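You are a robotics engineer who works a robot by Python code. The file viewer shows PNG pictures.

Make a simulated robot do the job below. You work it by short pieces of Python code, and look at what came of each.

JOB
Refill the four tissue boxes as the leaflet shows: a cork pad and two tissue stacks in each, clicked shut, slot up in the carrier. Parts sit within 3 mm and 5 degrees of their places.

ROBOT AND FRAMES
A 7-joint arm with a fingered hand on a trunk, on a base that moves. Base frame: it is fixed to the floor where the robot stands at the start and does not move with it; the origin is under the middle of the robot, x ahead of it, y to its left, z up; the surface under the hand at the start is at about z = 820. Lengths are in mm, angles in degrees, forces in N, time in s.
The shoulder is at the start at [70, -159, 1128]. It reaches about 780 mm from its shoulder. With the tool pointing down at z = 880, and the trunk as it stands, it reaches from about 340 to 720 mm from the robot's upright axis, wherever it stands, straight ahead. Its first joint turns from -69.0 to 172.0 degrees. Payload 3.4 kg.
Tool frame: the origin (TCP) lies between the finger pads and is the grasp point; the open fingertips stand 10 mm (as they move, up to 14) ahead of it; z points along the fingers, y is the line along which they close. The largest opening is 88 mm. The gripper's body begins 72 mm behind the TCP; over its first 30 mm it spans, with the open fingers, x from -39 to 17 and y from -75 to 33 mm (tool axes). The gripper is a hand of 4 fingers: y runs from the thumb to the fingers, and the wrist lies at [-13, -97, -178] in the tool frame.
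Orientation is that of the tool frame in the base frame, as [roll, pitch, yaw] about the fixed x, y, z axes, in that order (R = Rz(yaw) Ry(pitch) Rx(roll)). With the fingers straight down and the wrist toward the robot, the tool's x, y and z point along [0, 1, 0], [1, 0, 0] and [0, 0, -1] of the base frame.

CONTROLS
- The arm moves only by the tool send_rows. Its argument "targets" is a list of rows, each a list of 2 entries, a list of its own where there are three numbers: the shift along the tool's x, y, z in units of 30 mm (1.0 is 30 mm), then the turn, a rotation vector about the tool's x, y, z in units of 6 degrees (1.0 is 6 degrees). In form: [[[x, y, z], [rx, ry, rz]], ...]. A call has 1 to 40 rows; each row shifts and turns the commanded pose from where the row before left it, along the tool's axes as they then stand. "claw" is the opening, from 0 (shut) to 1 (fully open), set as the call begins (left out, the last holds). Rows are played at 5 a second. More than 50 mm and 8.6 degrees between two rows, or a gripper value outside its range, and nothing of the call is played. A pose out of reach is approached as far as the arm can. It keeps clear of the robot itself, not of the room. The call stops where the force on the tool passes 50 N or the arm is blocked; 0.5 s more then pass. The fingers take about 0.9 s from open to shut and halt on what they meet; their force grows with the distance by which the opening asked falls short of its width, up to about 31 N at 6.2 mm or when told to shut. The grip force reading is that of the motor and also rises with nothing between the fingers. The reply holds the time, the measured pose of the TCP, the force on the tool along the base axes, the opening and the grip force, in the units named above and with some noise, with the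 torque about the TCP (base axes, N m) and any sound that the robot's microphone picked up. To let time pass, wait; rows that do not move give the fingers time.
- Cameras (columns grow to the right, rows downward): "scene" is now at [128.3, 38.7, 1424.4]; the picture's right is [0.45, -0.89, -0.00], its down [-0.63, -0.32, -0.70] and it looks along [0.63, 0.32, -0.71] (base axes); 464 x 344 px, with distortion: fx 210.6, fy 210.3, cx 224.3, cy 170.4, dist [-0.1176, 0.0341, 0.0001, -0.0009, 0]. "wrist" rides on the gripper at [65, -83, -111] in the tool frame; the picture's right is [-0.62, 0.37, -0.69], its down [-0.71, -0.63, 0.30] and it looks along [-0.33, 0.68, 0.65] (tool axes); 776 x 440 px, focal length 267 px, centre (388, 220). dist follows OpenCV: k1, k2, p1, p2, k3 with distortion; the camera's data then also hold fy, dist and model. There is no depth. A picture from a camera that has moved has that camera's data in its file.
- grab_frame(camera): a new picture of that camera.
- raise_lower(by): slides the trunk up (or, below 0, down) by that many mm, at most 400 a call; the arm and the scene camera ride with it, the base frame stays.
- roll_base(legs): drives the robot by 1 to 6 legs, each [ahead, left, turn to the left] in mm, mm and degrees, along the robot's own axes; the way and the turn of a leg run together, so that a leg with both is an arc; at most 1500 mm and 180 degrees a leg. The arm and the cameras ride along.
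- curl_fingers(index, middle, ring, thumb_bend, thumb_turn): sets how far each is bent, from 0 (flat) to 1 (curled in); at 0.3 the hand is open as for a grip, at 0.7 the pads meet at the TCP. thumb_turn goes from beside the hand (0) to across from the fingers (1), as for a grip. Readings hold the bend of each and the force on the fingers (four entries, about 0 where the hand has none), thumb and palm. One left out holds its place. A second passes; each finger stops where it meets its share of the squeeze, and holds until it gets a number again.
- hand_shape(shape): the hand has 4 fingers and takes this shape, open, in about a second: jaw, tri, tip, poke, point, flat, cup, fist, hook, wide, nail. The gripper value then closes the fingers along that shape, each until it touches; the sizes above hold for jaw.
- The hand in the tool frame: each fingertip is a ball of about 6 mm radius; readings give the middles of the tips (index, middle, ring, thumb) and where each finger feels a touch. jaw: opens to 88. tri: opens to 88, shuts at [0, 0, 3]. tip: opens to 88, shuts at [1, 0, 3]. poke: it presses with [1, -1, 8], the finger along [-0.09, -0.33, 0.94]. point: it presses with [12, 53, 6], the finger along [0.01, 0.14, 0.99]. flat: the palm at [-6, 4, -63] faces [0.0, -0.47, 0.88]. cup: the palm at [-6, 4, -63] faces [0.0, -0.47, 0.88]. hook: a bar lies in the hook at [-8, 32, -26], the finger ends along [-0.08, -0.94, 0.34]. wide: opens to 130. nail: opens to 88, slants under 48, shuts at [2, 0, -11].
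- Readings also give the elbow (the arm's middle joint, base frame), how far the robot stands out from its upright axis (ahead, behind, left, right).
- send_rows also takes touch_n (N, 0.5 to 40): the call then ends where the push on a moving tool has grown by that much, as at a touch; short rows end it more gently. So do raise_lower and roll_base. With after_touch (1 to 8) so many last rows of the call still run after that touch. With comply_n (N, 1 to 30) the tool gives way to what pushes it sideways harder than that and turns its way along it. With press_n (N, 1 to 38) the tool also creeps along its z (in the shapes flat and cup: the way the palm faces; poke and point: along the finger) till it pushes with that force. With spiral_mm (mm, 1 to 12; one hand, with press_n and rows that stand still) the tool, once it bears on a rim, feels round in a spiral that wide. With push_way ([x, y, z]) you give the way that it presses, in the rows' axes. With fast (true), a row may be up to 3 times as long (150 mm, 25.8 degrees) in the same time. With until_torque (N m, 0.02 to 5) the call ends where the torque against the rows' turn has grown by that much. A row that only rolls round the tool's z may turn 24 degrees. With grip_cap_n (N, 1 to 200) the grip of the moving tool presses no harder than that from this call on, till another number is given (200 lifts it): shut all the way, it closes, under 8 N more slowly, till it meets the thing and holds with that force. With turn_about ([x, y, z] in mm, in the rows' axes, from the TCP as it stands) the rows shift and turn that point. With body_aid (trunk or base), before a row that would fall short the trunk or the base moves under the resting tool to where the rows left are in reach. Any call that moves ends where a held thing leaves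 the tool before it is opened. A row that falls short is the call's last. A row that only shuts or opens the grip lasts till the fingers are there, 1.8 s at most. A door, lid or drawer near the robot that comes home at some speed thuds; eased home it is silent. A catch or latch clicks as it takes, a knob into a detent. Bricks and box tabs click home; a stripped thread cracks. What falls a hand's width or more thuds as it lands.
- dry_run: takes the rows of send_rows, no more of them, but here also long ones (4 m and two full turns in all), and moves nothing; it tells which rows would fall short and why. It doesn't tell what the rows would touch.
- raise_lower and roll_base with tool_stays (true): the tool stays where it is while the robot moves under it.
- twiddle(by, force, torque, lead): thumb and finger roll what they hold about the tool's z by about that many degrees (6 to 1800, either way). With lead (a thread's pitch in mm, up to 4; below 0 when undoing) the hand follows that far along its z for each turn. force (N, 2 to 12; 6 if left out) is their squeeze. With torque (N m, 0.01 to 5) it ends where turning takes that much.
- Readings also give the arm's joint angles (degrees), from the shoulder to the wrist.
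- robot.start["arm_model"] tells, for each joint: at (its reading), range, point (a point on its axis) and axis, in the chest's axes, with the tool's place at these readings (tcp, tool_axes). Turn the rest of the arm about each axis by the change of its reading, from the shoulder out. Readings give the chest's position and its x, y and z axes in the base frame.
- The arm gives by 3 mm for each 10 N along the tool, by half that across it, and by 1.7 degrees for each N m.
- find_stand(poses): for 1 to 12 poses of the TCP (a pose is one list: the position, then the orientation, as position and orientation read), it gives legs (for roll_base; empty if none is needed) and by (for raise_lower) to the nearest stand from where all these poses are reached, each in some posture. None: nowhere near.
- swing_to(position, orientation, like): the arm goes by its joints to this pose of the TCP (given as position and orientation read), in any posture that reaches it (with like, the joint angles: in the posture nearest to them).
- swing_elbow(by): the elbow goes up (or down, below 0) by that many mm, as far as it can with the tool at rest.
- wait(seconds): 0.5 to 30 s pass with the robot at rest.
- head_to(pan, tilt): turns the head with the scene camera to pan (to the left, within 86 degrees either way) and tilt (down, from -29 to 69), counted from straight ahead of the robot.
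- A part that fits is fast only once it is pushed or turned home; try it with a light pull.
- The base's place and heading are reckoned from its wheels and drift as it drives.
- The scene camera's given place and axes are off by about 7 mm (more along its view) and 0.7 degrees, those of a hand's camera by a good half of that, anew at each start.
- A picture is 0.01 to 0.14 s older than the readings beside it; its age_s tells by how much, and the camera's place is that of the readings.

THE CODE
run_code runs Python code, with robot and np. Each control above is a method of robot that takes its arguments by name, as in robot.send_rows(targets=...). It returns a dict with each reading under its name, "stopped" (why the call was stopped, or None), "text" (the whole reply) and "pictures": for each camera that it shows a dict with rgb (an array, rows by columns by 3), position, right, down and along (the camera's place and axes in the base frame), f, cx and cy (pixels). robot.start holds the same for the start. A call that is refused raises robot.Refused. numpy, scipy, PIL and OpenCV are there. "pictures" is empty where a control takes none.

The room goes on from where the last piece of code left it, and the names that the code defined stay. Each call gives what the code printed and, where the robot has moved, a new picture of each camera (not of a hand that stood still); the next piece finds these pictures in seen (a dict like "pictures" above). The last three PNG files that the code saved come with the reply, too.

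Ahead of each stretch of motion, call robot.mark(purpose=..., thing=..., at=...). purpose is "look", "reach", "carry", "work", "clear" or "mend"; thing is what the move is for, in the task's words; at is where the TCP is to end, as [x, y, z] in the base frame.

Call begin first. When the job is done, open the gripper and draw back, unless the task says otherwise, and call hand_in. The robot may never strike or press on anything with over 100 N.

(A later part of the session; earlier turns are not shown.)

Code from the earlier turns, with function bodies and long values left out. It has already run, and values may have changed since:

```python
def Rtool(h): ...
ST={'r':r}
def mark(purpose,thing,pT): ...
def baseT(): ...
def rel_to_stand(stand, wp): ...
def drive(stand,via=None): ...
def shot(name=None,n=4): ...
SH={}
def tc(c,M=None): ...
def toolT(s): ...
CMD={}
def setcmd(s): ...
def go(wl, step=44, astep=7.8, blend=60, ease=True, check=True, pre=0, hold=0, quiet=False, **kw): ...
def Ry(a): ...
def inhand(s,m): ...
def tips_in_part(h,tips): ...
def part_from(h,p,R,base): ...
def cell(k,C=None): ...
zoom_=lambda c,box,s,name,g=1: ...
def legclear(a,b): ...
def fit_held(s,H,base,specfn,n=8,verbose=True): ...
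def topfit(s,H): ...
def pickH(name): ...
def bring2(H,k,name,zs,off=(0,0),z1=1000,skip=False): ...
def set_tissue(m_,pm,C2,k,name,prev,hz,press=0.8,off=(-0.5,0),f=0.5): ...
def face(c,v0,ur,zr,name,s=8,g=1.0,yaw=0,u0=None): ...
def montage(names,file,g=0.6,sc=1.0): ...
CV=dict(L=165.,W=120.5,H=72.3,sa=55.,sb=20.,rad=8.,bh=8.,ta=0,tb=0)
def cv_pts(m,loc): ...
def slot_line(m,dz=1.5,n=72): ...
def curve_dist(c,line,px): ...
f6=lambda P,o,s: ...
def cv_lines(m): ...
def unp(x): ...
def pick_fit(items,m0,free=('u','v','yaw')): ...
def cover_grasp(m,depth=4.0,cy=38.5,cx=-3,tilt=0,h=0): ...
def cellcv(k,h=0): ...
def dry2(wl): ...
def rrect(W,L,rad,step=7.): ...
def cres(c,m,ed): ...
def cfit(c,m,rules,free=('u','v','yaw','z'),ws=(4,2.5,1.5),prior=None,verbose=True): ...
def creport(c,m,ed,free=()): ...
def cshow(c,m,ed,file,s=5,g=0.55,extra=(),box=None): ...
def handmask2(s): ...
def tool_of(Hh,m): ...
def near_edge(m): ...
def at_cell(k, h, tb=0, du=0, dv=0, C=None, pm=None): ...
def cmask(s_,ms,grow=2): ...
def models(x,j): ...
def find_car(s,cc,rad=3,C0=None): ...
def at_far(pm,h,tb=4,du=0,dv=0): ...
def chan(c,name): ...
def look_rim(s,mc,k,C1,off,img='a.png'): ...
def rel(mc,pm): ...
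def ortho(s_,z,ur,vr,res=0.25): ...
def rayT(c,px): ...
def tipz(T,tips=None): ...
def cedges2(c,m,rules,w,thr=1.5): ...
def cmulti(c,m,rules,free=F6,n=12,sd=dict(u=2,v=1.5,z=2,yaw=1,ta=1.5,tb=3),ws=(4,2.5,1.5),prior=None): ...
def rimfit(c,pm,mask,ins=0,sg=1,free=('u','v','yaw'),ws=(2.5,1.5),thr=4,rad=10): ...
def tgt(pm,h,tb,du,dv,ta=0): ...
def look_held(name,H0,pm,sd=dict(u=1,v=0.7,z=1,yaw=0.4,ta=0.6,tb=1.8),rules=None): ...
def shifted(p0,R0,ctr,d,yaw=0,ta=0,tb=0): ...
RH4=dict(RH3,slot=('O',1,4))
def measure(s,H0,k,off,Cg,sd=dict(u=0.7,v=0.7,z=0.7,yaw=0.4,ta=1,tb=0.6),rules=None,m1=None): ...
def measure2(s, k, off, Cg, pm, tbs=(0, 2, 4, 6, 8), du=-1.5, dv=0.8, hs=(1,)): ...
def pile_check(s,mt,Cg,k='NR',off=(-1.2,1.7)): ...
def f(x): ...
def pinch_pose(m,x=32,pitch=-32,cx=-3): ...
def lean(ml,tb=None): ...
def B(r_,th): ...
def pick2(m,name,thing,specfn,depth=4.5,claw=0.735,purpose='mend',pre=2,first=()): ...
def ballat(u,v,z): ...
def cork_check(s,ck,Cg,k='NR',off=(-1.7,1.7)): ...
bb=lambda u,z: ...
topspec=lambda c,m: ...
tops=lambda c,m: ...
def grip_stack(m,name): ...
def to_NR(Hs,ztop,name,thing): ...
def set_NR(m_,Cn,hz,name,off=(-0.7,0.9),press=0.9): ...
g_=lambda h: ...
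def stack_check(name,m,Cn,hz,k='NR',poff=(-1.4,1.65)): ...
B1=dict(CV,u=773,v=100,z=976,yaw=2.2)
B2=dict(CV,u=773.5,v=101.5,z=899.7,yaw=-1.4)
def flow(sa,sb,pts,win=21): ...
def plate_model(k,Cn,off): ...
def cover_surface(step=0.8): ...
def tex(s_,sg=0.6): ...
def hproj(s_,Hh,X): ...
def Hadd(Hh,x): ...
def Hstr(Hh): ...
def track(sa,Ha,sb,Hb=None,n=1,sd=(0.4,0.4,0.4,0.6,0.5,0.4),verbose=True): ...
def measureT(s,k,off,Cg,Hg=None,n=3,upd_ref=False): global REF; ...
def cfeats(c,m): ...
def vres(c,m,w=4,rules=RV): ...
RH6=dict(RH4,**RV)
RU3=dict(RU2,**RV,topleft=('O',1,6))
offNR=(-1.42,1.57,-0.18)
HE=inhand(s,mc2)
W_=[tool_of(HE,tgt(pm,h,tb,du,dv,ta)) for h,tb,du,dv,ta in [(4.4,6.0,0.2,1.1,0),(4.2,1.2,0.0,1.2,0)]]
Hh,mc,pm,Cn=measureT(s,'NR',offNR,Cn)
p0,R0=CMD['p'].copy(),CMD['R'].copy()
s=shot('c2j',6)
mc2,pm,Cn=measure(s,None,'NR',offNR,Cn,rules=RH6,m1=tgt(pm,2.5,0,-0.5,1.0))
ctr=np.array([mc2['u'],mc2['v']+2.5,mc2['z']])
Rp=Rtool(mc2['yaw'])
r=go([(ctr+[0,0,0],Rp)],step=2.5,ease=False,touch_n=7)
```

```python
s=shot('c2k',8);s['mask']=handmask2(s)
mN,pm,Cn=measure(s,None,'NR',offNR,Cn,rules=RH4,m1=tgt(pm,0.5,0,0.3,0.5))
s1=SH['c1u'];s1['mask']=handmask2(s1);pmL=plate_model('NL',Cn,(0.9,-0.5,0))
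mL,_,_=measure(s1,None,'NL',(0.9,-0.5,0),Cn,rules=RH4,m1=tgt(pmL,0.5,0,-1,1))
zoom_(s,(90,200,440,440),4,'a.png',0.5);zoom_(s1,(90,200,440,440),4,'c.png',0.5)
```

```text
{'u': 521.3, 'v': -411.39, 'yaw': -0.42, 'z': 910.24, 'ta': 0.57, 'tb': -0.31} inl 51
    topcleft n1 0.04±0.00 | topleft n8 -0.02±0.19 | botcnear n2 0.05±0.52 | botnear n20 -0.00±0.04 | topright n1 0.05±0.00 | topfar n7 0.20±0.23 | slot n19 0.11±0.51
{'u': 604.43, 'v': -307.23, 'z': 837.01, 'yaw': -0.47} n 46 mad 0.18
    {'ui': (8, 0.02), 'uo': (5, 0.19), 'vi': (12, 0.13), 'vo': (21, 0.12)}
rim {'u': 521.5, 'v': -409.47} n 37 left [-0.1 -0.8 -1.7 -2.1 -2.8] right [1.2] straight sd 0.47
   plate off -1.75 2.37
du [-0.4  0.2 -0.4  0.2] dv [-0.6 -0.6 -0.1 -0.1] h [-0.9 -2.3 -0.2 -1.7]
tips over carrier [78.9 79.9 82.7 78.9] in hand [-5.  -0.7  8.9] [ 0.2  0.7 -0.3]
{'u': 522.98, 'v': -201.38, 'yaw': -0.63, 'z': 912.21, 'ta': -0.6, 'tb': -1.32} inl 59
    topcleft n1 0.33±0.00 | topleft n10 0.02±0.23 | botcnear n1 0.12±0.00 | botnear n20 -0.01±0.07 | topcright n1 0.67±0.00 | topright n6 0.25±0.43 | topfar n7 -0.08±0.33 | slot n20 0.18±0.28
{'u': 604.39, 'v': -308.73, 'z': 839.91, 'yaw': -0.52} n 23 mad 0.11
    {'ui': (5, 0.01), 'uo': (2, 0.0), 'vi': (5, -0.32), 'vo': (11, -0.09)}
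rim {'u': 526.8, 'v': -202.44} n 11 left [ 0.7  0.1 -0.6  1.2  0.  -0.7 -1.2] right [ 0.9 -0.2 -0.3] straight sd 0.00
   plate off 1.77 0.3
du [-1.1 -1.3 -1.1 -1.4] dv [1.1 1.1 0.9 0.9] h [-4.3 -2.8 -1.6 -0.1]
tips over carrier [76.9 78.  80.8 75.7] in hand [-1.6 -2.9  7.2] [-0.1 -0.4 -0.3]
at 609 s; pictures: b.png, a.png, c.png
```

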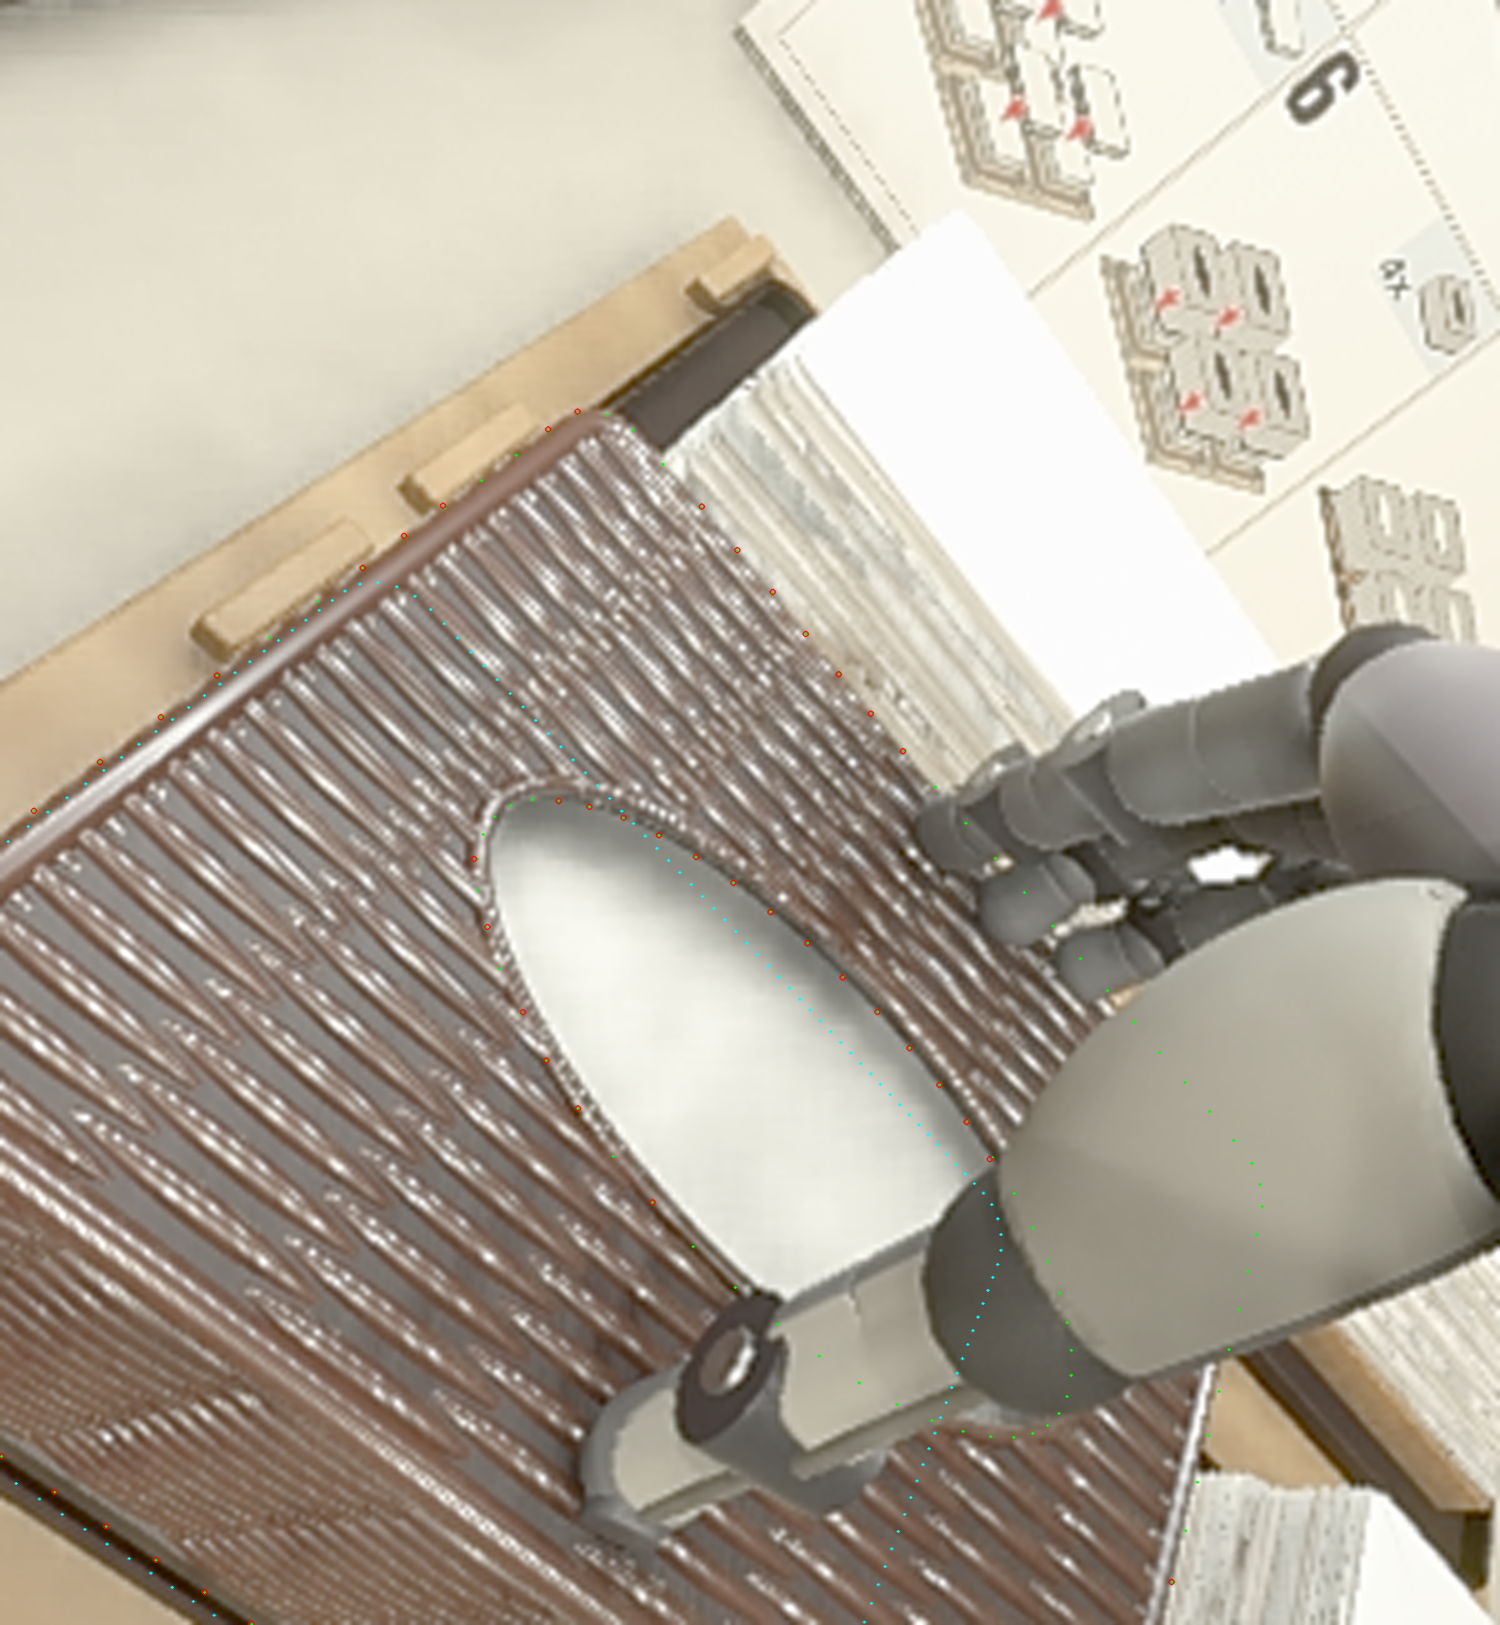

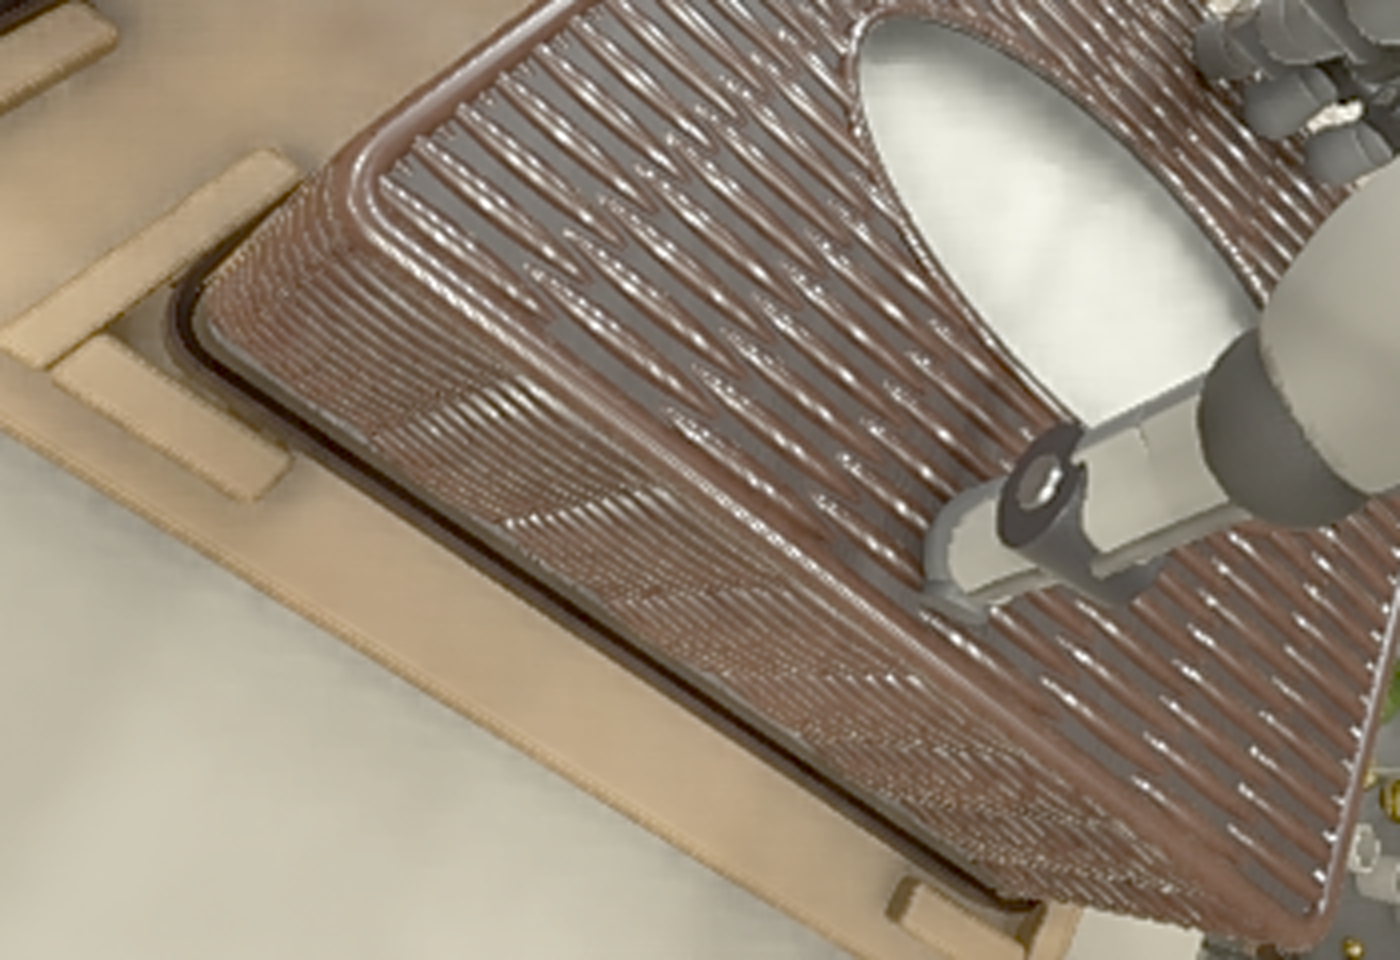

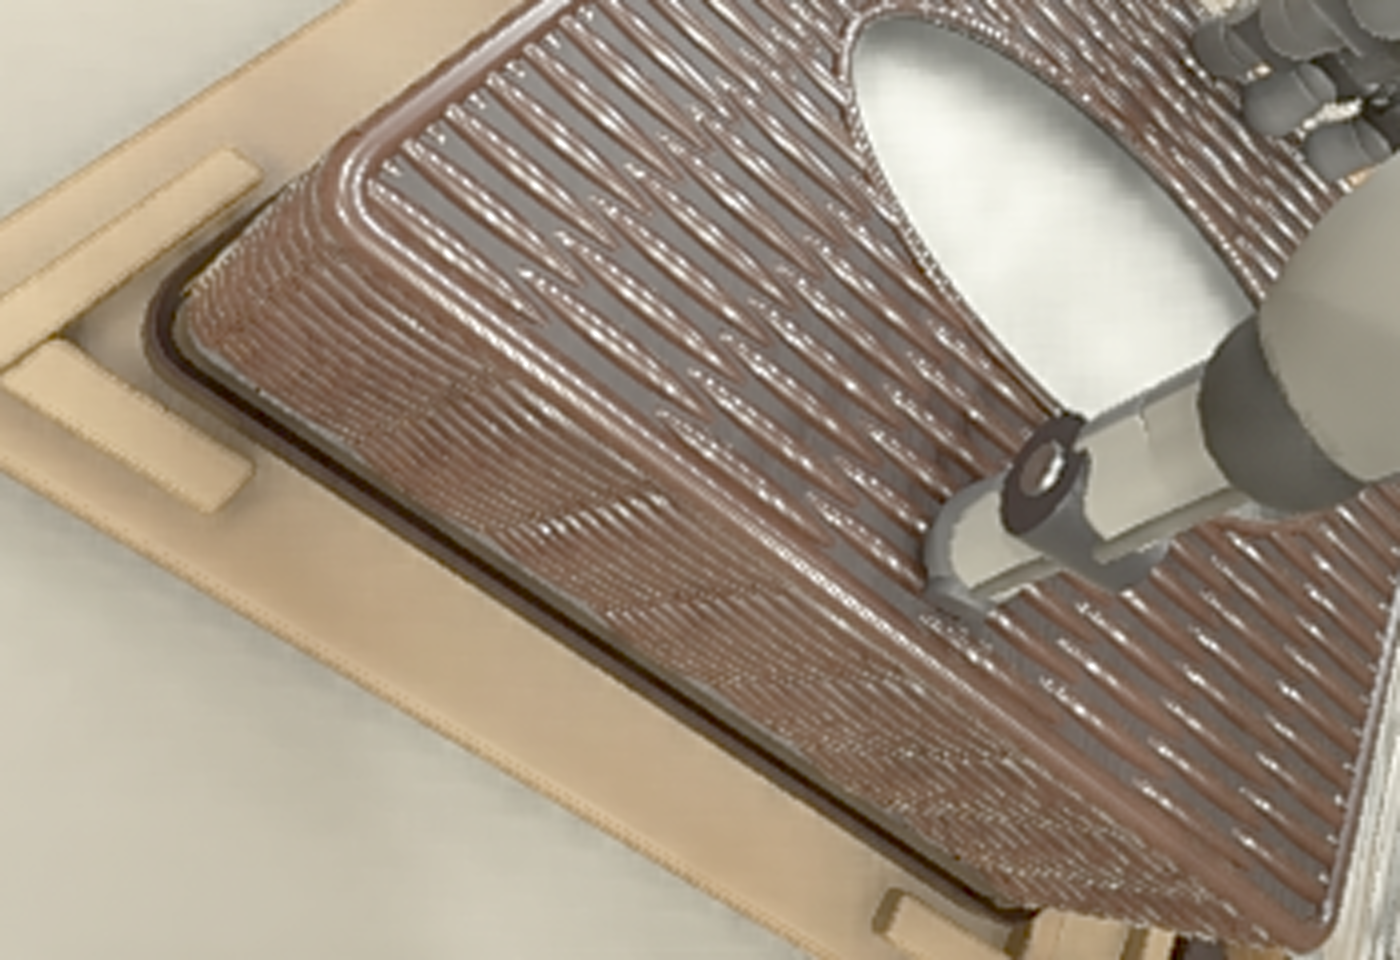

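```python
print(baseT(),ST['r']['joint angles'])
```

```text
[-20.4  -98.34  29.9 ] [122.1, 126.3, 69.8, 110.3, -116.4, -66.4, 17.5]
at 609 s; pictures: none, as the robot has not moved
```

```python
setcmd(s)
offFR=(0.2,-0.2,0);offFL=(-1.9,-0.6,0)
pFR=plate_model('FR',Cn,offFR);pFL=plate_model('FL',Cn,offFL)
def seqs(pmx,m,ta):
    g=cover_grasp(m,2);gh=cover_grasp(m,2,h=55)
    up=(np.array([g[0][0],g[0][1],max(1002,g[0][2]+25)]),g[1])
    T1=tool_of(HE,tgt(pmx,76,1,-3,1.3));T2=tool_of(HE,tgt(pmx,9,6.5,-5,0,ta));T3=tool_of(HE,tgt(pmx,4,1,0,1,0))
    pr=(np.array([pmx['u'],pmx['v'],912.]),Rtool(0))
    return [gh,g,up,(T1[0]+[0,0,14],T1[1]),T2,T3,pr]
start=(CMD['p']+[0,0,110],CMD['R'])
for st in [tuple(baseT()),(40,-95,28),(60,-90,25),(90,-90,25),(110,-70,20),(110,-90,25)]:
    try: cl=legclear(baseT(),st)
    except Exception as e: cl=e
    o=[]
    for pmx,m,ta in ((pFR,B1,3.4),(pFL,B2,-3.4)):
        wl=[start]+[rel_to_stand(st,w) for w in seqs(pmx,m,ta)];o.append(dry2(wl))
    print(np.round(st),cl,o)
```

```text
[-20. -98.  30.] 182 [('would fall short: row 8 (row 8: the arm is stretched; short by 33.0 mm and 0.0 degrees; another posture of the arm reaches the last pose; with body_aid the robot looks for a place from which the rows are in reach)\nfingertips at the last pose, as now bent (base', 16), ('would fall short: row 8, 9 (row 8: the arm is stretched; short by 39.0 mm and 0.0 degrees; another posture of the arm reaches the last pose; with body_aid the robot looks for a place from which the rows are in reach)\nfingertips at the last pose, as now bent (b', 14)]
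[ 40 -95  28] 124 [('OK', 16), ('OK', 14)]
[ 60 -90  25] 108 [('OK', 16), ('OK', 14)]
[ 90 -90  25] 78 [('OK', 16), ('OK', 14)]
[110 -70  20] 66 [('OK', 16), ('OK', 15)]
[110 -90  25] 58 [('OK', 16), ('OK', 14)]
at 609 s; pictures: scene, wrist
```

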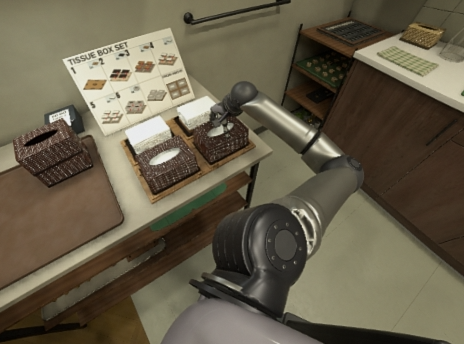

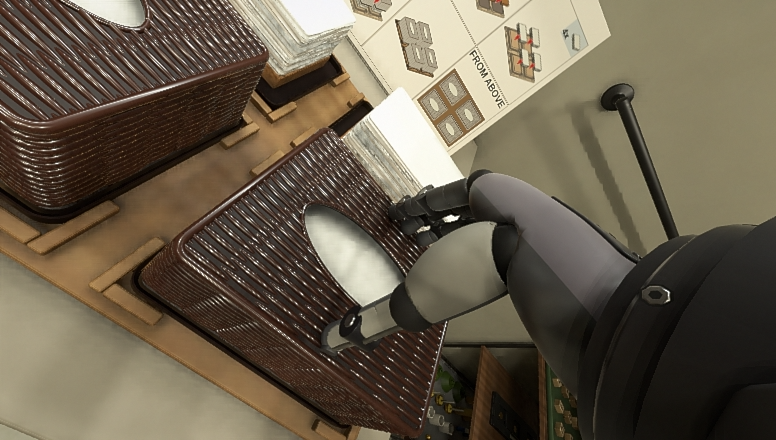

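```python
SF2=(90,-90,25)
setcmd(s);p0,R0=CMD['p'].copy(),CMD['R'].copy()
mark('clear','box cover',p0+[0,0,22])
r=go([(p0+[0,2,22],R0)],step=22,ease=False,quiet=True)
mark('reach','box cover',cover_grasp(B1,2)[0])
hv=rel_to_stand(SF2,cover_grasp(B1,2.5,h=55));print(hv[0])
r=go([(np.array([540,-340,985.]),Rtool(1)),hv],claw=0.41)
r=drive(SF2)
s=shot('c3a',6);s['mask']=handmask2(s);c=tc(s)
mA,ed=cmulti(c,B1,RU3,free=('u','v','yaw','z'),n=30,sd=dict(u=4,v=4,z=1,yaw=1.5),prior=dict(z=1.5))
cshow(c,mA,ed,'b.png',s=4,box=(120,60,480,400),g=0.6)
```

```text
[ 605.3   147.53 1028.5 ]
t 614.4 TCP [ 607.8   145.82 1025.3 ] yaw 6.9 tilt [-0.5  -0.06] F [0.4, 0.0, -1.0] T [0.01, 0.0, 0.01] gap 52.7 grip 0.0 stop None
  bend [0.45, 0.45, 0.45, 0.47, 1.0] ff [0.1, 0.0, 0.0, 0.0, 0.1, 0.0] tips [[4.7, 32.2, 4.4], [-9.8, 33.4, 2.4], [-22.4, 33.1, -0.4], [-0.4, -32.9, 1.7]]
   ["joints allow a turn about the tool's z of: [40.0, -80.0]"]
base [ 92.03 -90.59  25.2 ] stop None
t 616.3 TCP [ 735.85  100.21 1026.3 ] yaw 2.0 tilt [-0.6   0.08] F [-0.6, -0.3, -0.5] T [0.01, 0.04, 0.02] gap 52.7 grip 0.1 stop None
{'u': 768.7, 'v': 104.13, 'yaw': 2.87, 'z': 977.74} inl 83
    topleft n13 -0.00±0.07 | botcnear n3 -0.31±0.25 | botnear n20 -0.06±0.36 | botcright n1 0.13±0.00 | topcright n2 0.35±0.22 | topright n1 0.30±0.00 | slot n34 -0.02±0.22 | vleft n9 0.03±0.06 | vright n9 -0.08±0.18
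at 616 s; pictures: scene, wrist, b.png
```

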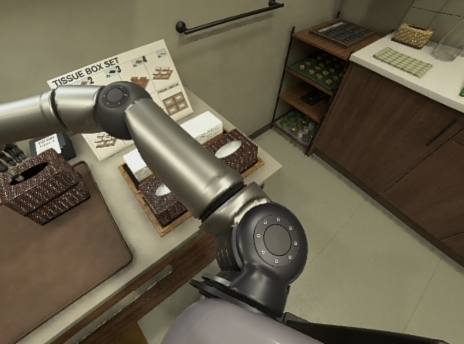

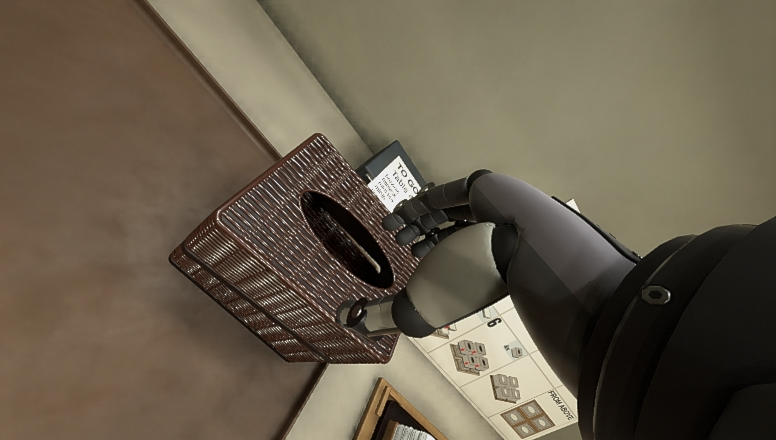

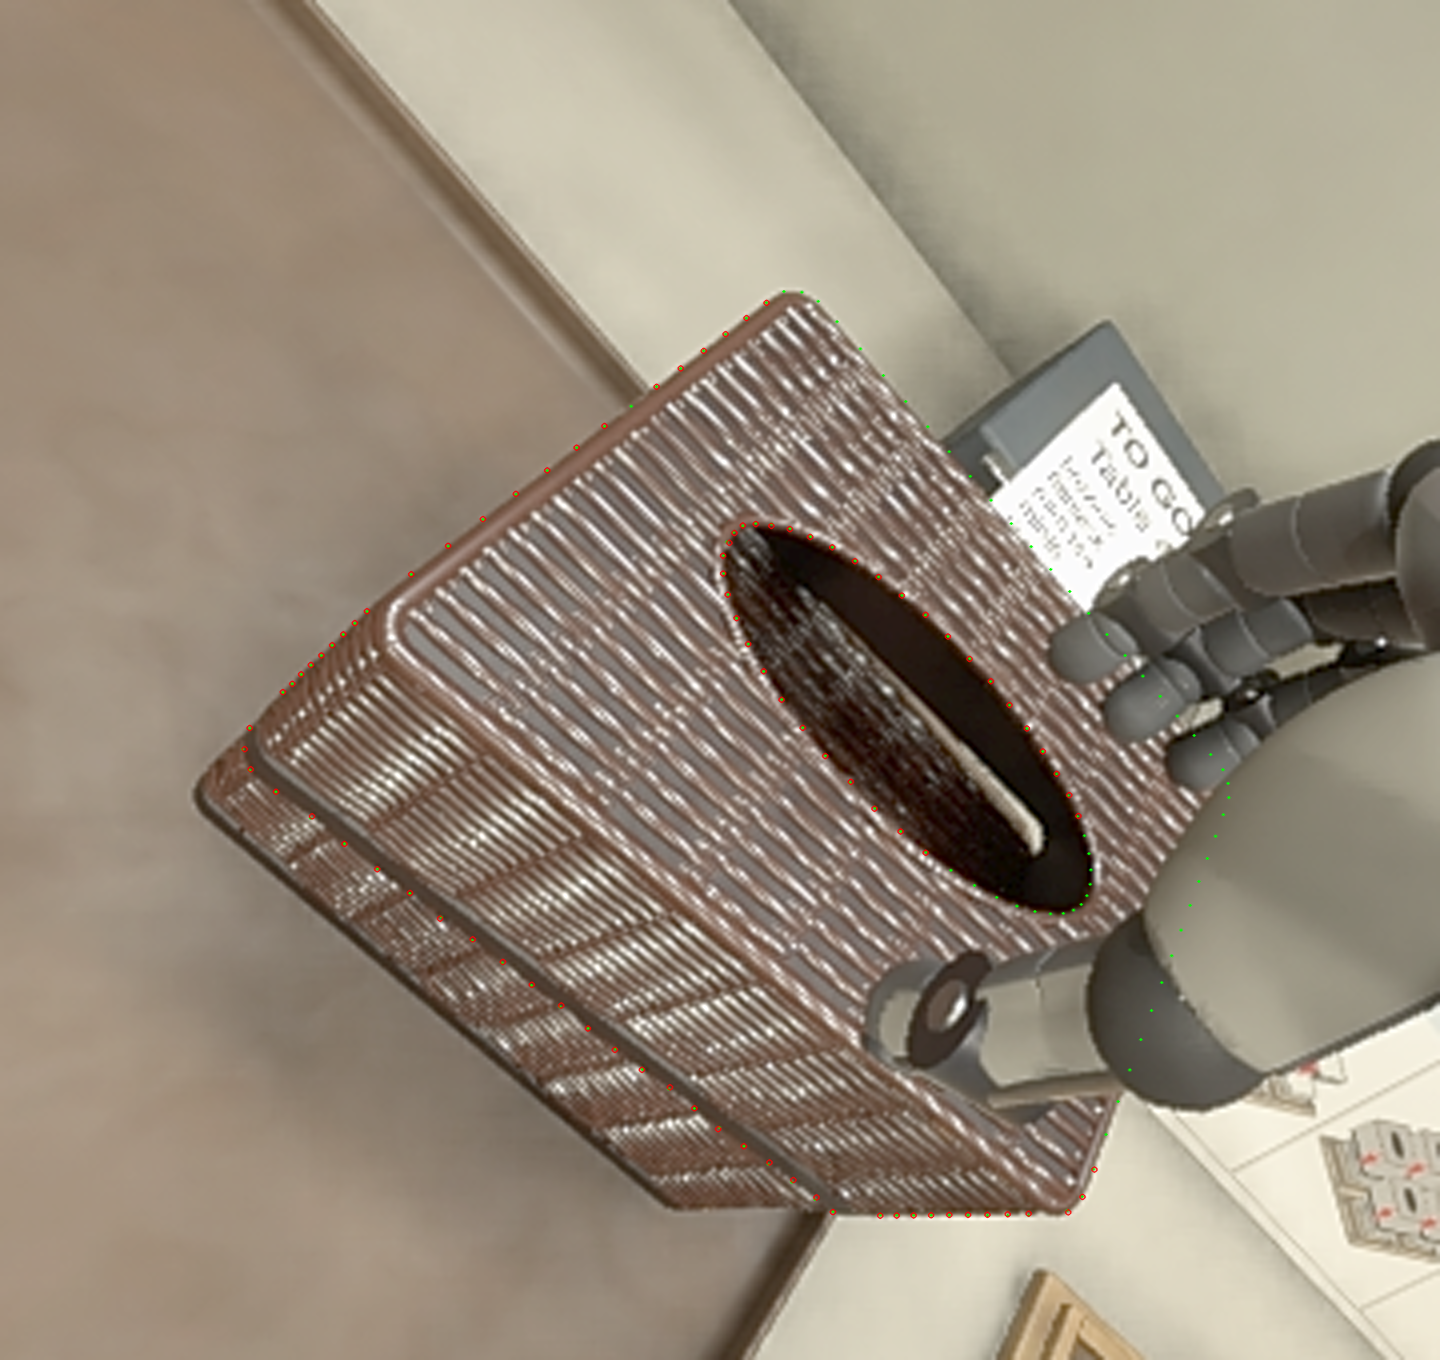

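```python
B1=dict(mA,u=mA['u']+0.9,v=mA['v']-0.5,z=mA['z']-1.5)
setcmd(s);g=cover_grasp(B1,depth=2.9,cy=38)
r=go([(g[0]+[0,0,15],g[1]),g],step=22,blend=10,hold=1)
s=shot('c3b',6);s['mask']=handmask2(s);c=tc(s)
mB,ed=cmulti(c,B1,RU3,free=('u','v','yaw','z'),n=12,sd=dict(u=1,v=1,z=1,yaw=0.5),prior=dict(z=2))
cshow(c,mB,ed,'b.png',s=3,box=(120,60,480,400),g=0.6)
H=inhand(s,mB);print(toolT(s)[0],Hstr(H),tips_in_part(H,r['fingertips']).round(1))
```

```text
t 617.6 TCP [733.07 102.13 972.  ] yaw 3.0 tilt [-0.01  0.2 ] F [-0.3, -0.3, 0.7] T [-0.02, -0.04, 0.02] gap 52.7 grip 0.1 stop None
  bend [0.45, 0.45, 0.45, 0.47, 1.0] ff [0.0, 0.0, 0.0, 0.0, 0.0, 0.0] tips [[4.7, 32.2, 4.4], [-9.8, 33.4, 2.4], [-22.4, 33.1, -0.4], [-0.4, -32.9, 1.7]]
   ["joints allow a turn about the tool's z of: [50.0, -90.0]"]
{'u': 770.17, 'v': 102.32, 'yaw': 2.88, 'z': 976.13} inl 63
    topleft n14 -0.03±0.07 | botcnear n3 -0.08±0.09 | botnear n20 -0.08±0.52 | botcright n1 0.11±0.00 | topcright n2 0.26±0.49 | topright n1 -0.29±0.00 | slot n20 -0.19±0.65 | vleft n9 0.11±0.10 | vright n9 0.04±0.11
[733.57 102.24 972.82] [-1.84 36.55 -3.32] [-0.   -0.25  0.16] [[ -4.4   6.6  -7.7]
 [ -3.1  -7.9  -5.8]
 [ -3.4 -20.6  -3. ]
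 [-69.4   1.3  -5. ]]
at 618 s; pictures: scene, wrist, b.png
```

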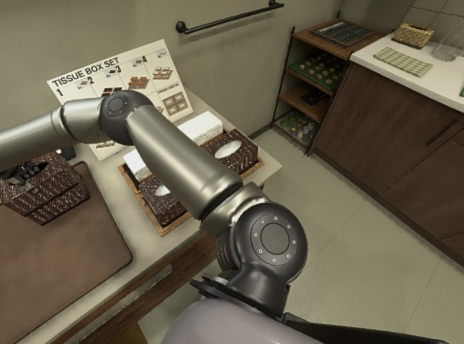

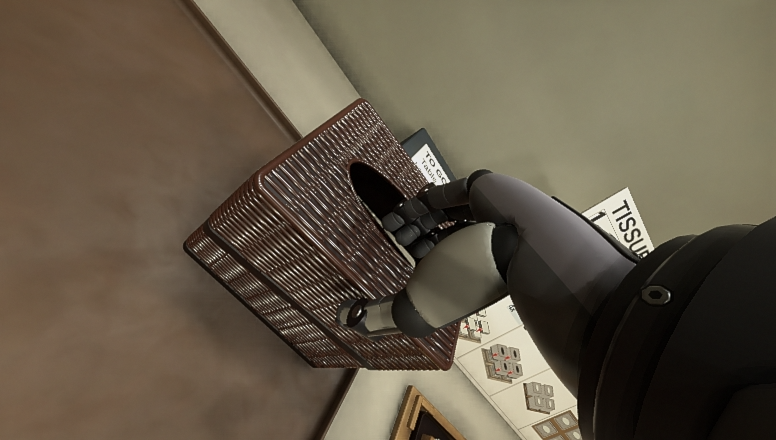

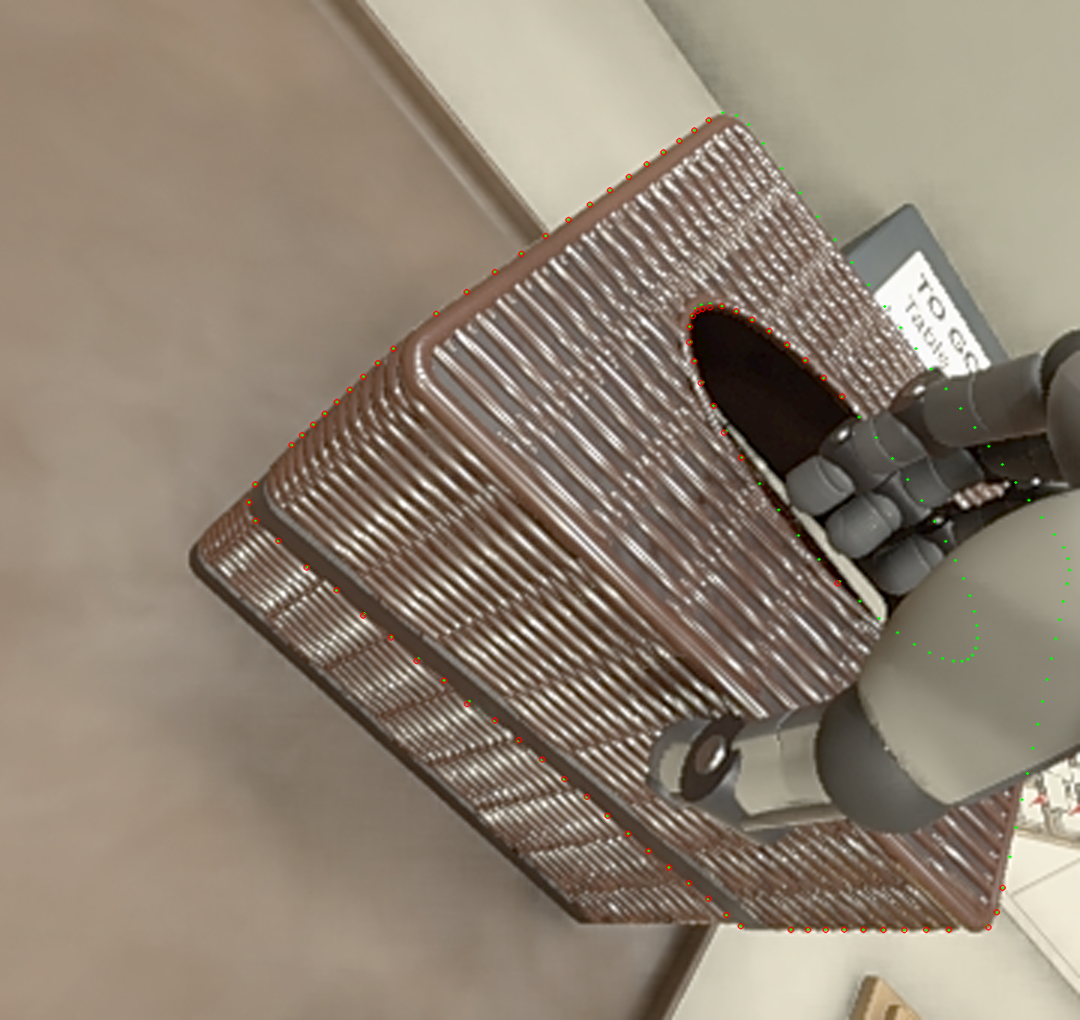

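```python
r=go([],hold=8,claw=0,grip_cap_n=5)
s=shot('c3c',6);s['mask']=handmask2(s);c=tc(s)
mC,ed=cmulti(c,mB,RU3,n=12,sd=dict(u=1,v=1,z=1,yaw=0.5,ta=0.5,tb=1),prior=dict(z=2))
cshow(c,mC,ed,'b.png',s=3,box=(120,60,480,400),g=0.6)
H=inhand(s,mC);print(toolT(s)[0],Hstr(H),tips_in_part(H,r['fingertips']).round(1))
```

```text
t 620.1 TCP [733.57 102.82 972.5 ] yaw 3.0 tilt [-0.11  0.09] F [-0.4, -0.4, 0.8] T [0.01, 0.05, 0.01] gap 30.9 grip 5.2 stop None
  bend [0.58, 0.58, 0.57, 0.55, 1.0] ff [2.9, 1.2, 1.2, 0.0, 5.4, 0.0] tips [[5.1, 18.5, 3.4], [-9.2, 20.1, 4.1], [-23.3, 21.0, 0.6], [-0.3, -26.3, 3.5]]
   ['mean force: [0.03, 0.08, 0.13]', 'touch: [[5.1, 16.6, 1.3], [-8.9, 14.7, 2.1], [-24.1, 16.7, 0.5], [0.1, -20.7, 2.9]]', "joints allow a turn about the tool's z of: [50.0, -90.0]"]
{'u': 768.9, 'v': 101.11, 'yaw': 1.13, 'z': 976.75, 'ta': 0.15, 'tb': -0.73} inl 64
    topleft n13 -0.03±0.04 | botcnear n3 0.03±0.25 | botnear n20 0.10±0.55 | botcright n1 0.06±0.00 | topcright n2 0.16±0.17 | topright n2 -0.04±0.16 | slot n20 -0.14±0.46 | vleft n9 0.03±0.07 | vright n9 -0.29±0.52
[733.54 102.21 972.22] [-2.98 35.24 -4.6 ] [-0.82 -0.09  1.94] [[-17.1   7.5  -7.7]
 [-15.   -6.7  -8.5]
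 [-13.6 -20.8  -5. ]
 [-61.7   0.6  -7.2]]
at 620 s; pictures: scene, wrist, b.png
```

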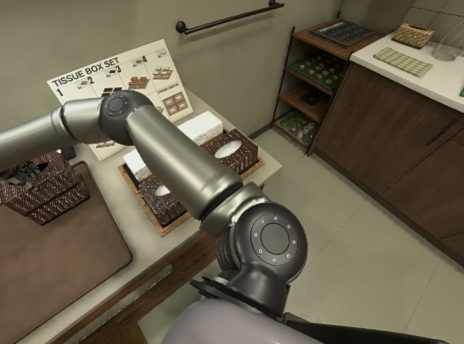

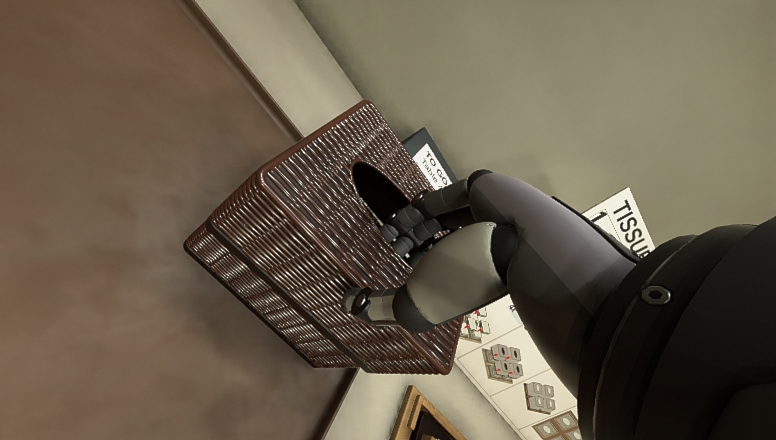

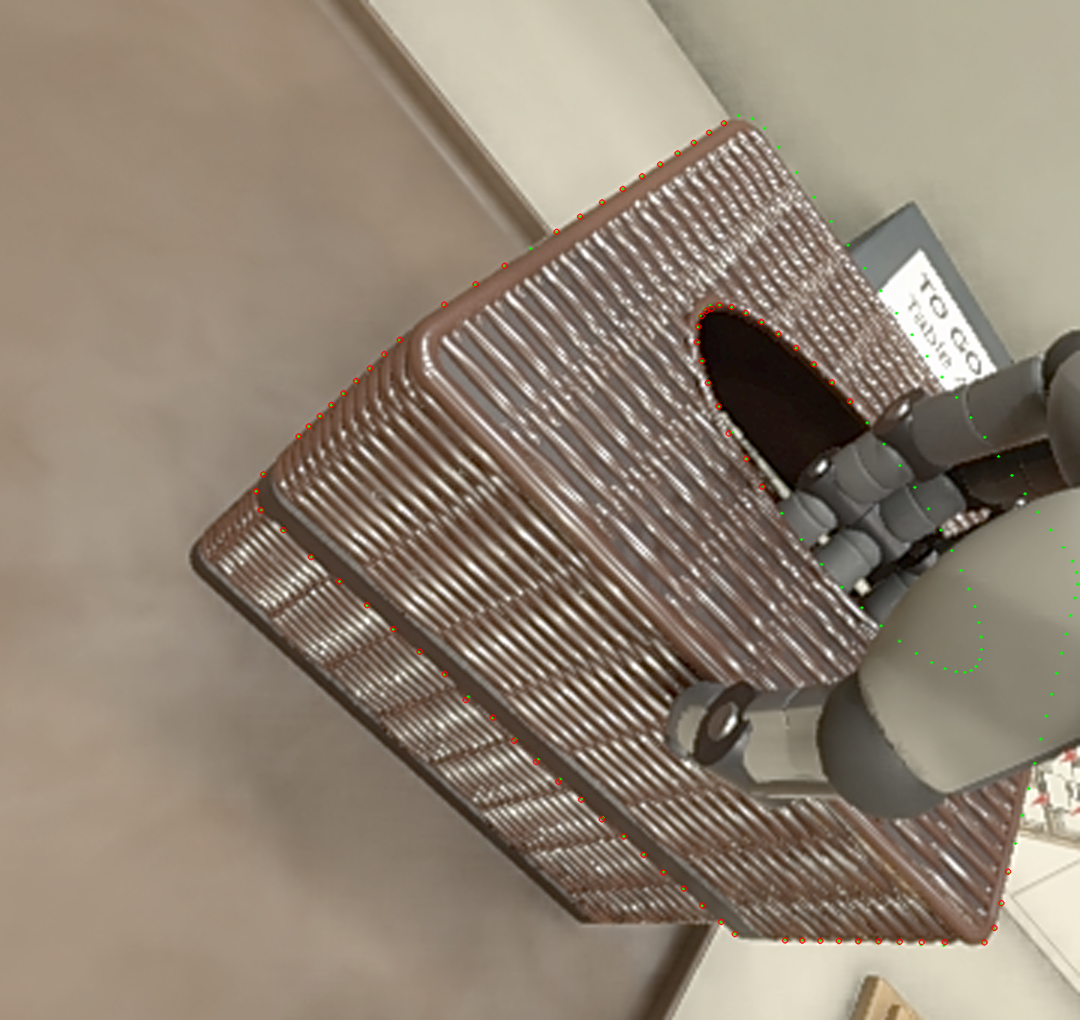

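```python
u,v,y=cell('FR',Cn);mark('carry','box cover',[u-37,v+3,915])
setcmd(s);p0,R0=CMD['p'].copy(),CMD['R'].copy()
r=go([(p0+[0,0,20],R0)],step=8,hold=2,grip_cap_n=6)
s=shot('c3d',6);s['mask']=handmask2(s);c=tc(s)
Ht=track(SH['c3c'],H,s,n=8)
mD,ed=cmulti(c,part_from(Ht,*toolT(s),CV),dict(RU3,topfar=('O',1,6)),n=12,sd=dict(u=1,v=1,z=1,yaw=0.5,ta=1,tb=1))
cshow(c,mD,ed,'b.png',s=3,box=(120,60,480,400),g=0.6)
H2=inhand(s,mD);print(toolT(s)[0],Hstr(H2),tips_in_part(H2,r['fingertips']).round(1))
```

```text
t 621.4 TCP [732.99 101.84 991.7 ] yaw 3.0 tilt [-0.01  0.1 ] F [-1.0, -0.1, -1.7] T [0.03, 0.07, 0.01] gap 30.5 grip 5.7 stop None
  bend [0.58, 0.58, 0.57, 0.55, 1.0] ff [2.8, 1.7, 0.9, 0.0, 5.6, 0.0] tips [[5.1, 18.5, 3.4], [-9.2, 18.9, 2.8], [-23.5, 20.0, 0.8], [-0.3, -26.3, 3.5]]
   ['mean force: [0.02, 0.34, -1.17]', 'touch: [[4.7, 16.0, 0.6], [-8.6, 15.4, 1.1], [-24.5, 17.3, 0.3], [-1.1, -21.4, 3.5]]', "joints allow a turn about the tool's z of: [50.0, -90.0]"]
corr 0.85 (top 0.86 near 0.85) [-2.59 35.22 -5.04] [-1.37  0.8   1.32]
corr 0.85 (top 0.85 near 0.85) [-2.63 35.24 -5.  ] [-1.37  0.85  1.3 ]
corr 0.85 (top 0.85 near 0.85) [-2.65 35.24 -4.99] [-1.37  0.85  1.3 ]
{'u': 769.57, 'v': 102.73, 'yaw': 1.69, 'z': 996.69, 'ta': 0.8, 'tb': -0.54} inl 67
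    topleft n13 0.02±0.13 | botcnear n3 -0.07±0.31 | botnear n17 -0.16±0.68 | botcright n1 -0.06±0.00 | topcright n2 0.41±0.70 | topright n1 -0.22±0.00 | topfar n8 -0.27±0.18 | slot n16 -0.33±0.62 | vleft n9 -0.01±0.12 | vright n9 0.14±0.13
[733.32 103.62 992.43] [-2.83 36.14 -4.33] [-0.64  0.57  1.39] [[-17.9   7.4  -7.6]
 [-17.2  -6.9  -6.9]
 [-15.7 -21.1  -4.7]
 [-62.6   0.9  -7.2]]
at 621 s; pictures: scene, wrist, b.png
```

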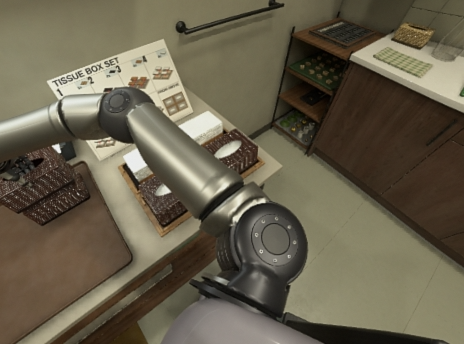

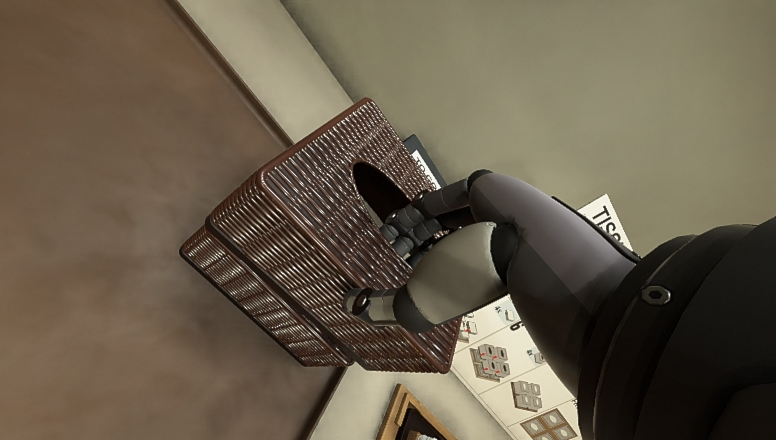

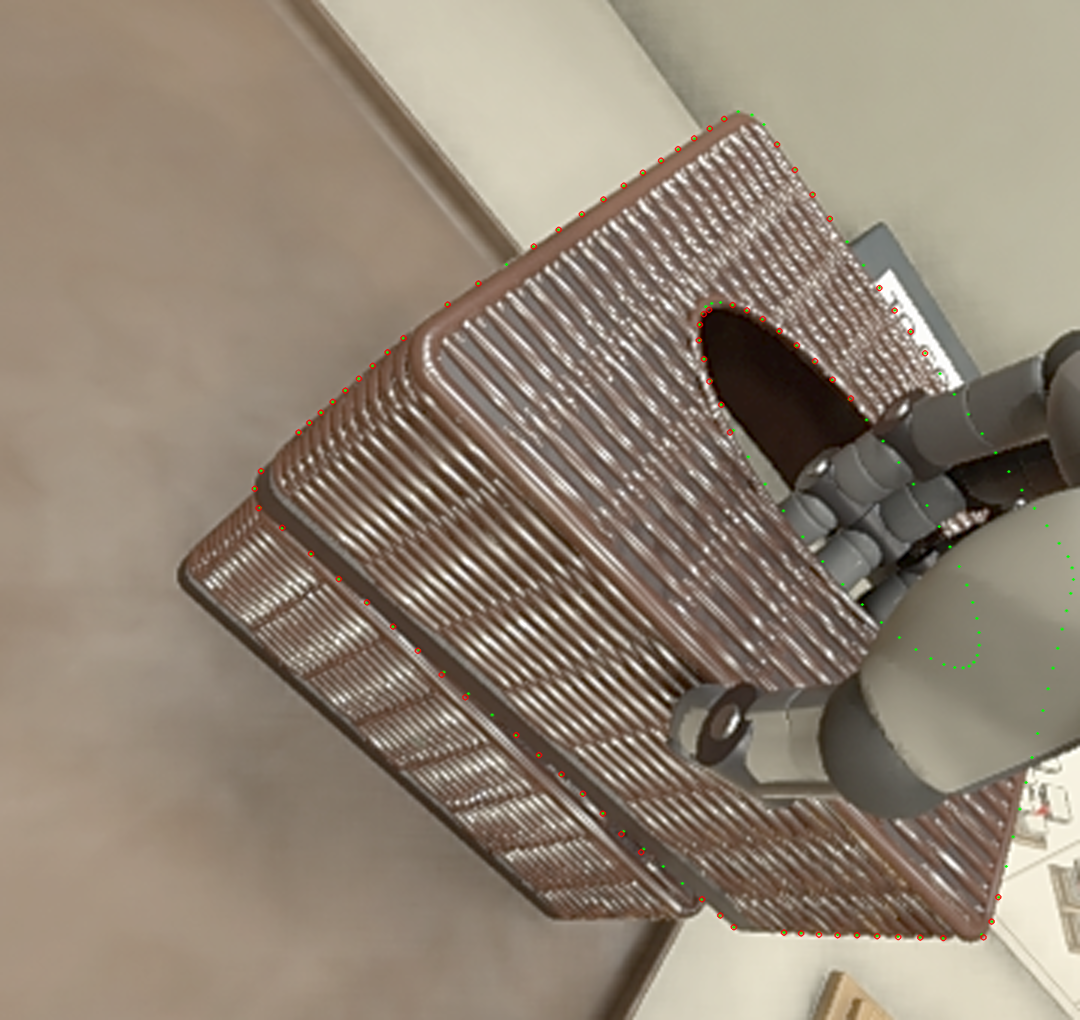

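```python
REF=(s,H2);HH=H2;setcmd(s)
Cg=dict(Cn,u=604.6-1.5,v=-308.3+1,z=837.0);pm=plate_model('FR',Cg,offFR)
T1=tool_of(HH,tgt(pm,78,1.0,-2,1.3));print(T1[0])
p0,R0=CMD['p'].copy(),CMD['R'].copy()
wl=[(np.array([715,20,1000.]),R0),(np.array([T1[0][0]+6,T1[0][1]+50,998.]),T1[1]),T1]
r=go(wl,step=36,blend=40,hold=2)
s=shot('c3f',6);s['mask']=handmask2(s)
Hf,mc,pm,Cn=measureT(s,'FR',offFR,Cg,n=6)
mc2,pm,Cn=measure(s,Hf,'FR',offFR,Cn,rules=dict(RH6,botnear=('G',0,4),slot=('G',-1,3)))
```

```text
[ 645.81 -409.92  987.21]
t 625.9 TCP [ 642.24 -412.09  989.6 ] yaw 0.8 tilt [-1.19 -0.82] F [0.7, 0.3, -0.9] T [0.0, -0.01, 0.03] gap 30.3 grip 6.0 stop None
  bend [0.58, 0.58, 0.57, 0.55, 1.0] ff [2.7, 1.6, 1.0, 0.0, 5.2, 0.1] tips [[5.1, 18.5, 3.4], [-9.2, 18.9, 2.8], [-23.5, 20.0, 0.8], [-1.1, -25.0, 2.7]]
   ['mean force: [0.12, -0.05, -1.02]', 'touch: [[5.6, 16.4, -0.3], [-9.0, 15.6, 0.2], [-24.0, 17.0, 0.3], [-0.8, -21.0, 2.8]]', "joints allow a turn about the tool's z of: [90.0, -120.0]"]
corr 0.48 (top 0.30 near 0.63) [-3.61 35.61 -1.98] [-2.    2.09  1.56]
corr 0.31 (top 0.29 near 0.32) [-3.82 36.52 -2.22] [-1.84  1.96  0.46]
corr 0.31 (top 0.28 near 0.33) [-3.69 36.48 -2.28] [-1.82  1.92  0.49]
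{'u': 604.65, 'v': -307.93, 'z': 835.95, 'yaw': -0.47} n 53 mad 0.22
    {'ui': (12, -0.04), 'uo': (12, -0.29), 'vi': (12, -0.0), 'vo': (17, -0.15)}
rim {'u': 684.17, 'v': -413.87} n 33 left [-0.3 -0.7 -0.7 -1.1  1.   0.5  0.  -0.4] right [ 0.4  0.2 -0.  -0.1  0.4 -0.2 -0.4 -0.4] straight sd 0.21
   plate off 0.07 -0.02
du [-4.8 -5.4 -4.8 -5.4] dv [2.5 2.5 2.  2. ] h [80.8 77.3 82.2 78.7]
yaw-plate -0.25 ta 1.38 tb -0.69 tips over carrier [149.2 149.9 152.1 150.9]
{'u': 677.43, 'v': -413.1, 'yaw': -0.94, 'z': 992.36, 'ta': 0.75, 'tb': -2.52} inl 58
    topcleft n3 0.05±0.16 | topleft n14 0.04±0.14 | botnear n20 -0.07±0.16 | botcright n1 0.05±0.00 | topcright n1 0.08±0.00 | topfar n8 -0.19±0.18 | slot n5 -0.28±0.82 | vleft n9 0.16±0.58 | vright n7 0.33±0.44
{'u': 604.68, 'v': -307.9, 'z': 835.81, 'yaw': -0.47} n 54 mad 0.22
    {'ui': (12, -0.04), 'uo': (12, -0.3), 'vi': (12, -0.04), 'vo': (18, -0.16)}
rim {'u': 684.2, 'v': -413.94} n 34 left [-0.2 -0.7 -0.7 -1.   1.1  0.6  0.1 -0.3] right [ 0.4  0.2 -0.  -0.   0.4 -0.2 -0.4 -0.4] straight sd 0.20
   plate off 0.06 -0.11
du [-2.9 -4.1 -3.  -4.2] dv [2.3 2.3 1.3 1.3] h [80.5 78.6 85.7 83.8]
tips over carrier [149.3 150.  152.2 151. ] in hand [-3.2 34.7 -4.2] [-3.8  1.4  1.8]
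at 626 s; pictures: scene, wrist, b.png
```

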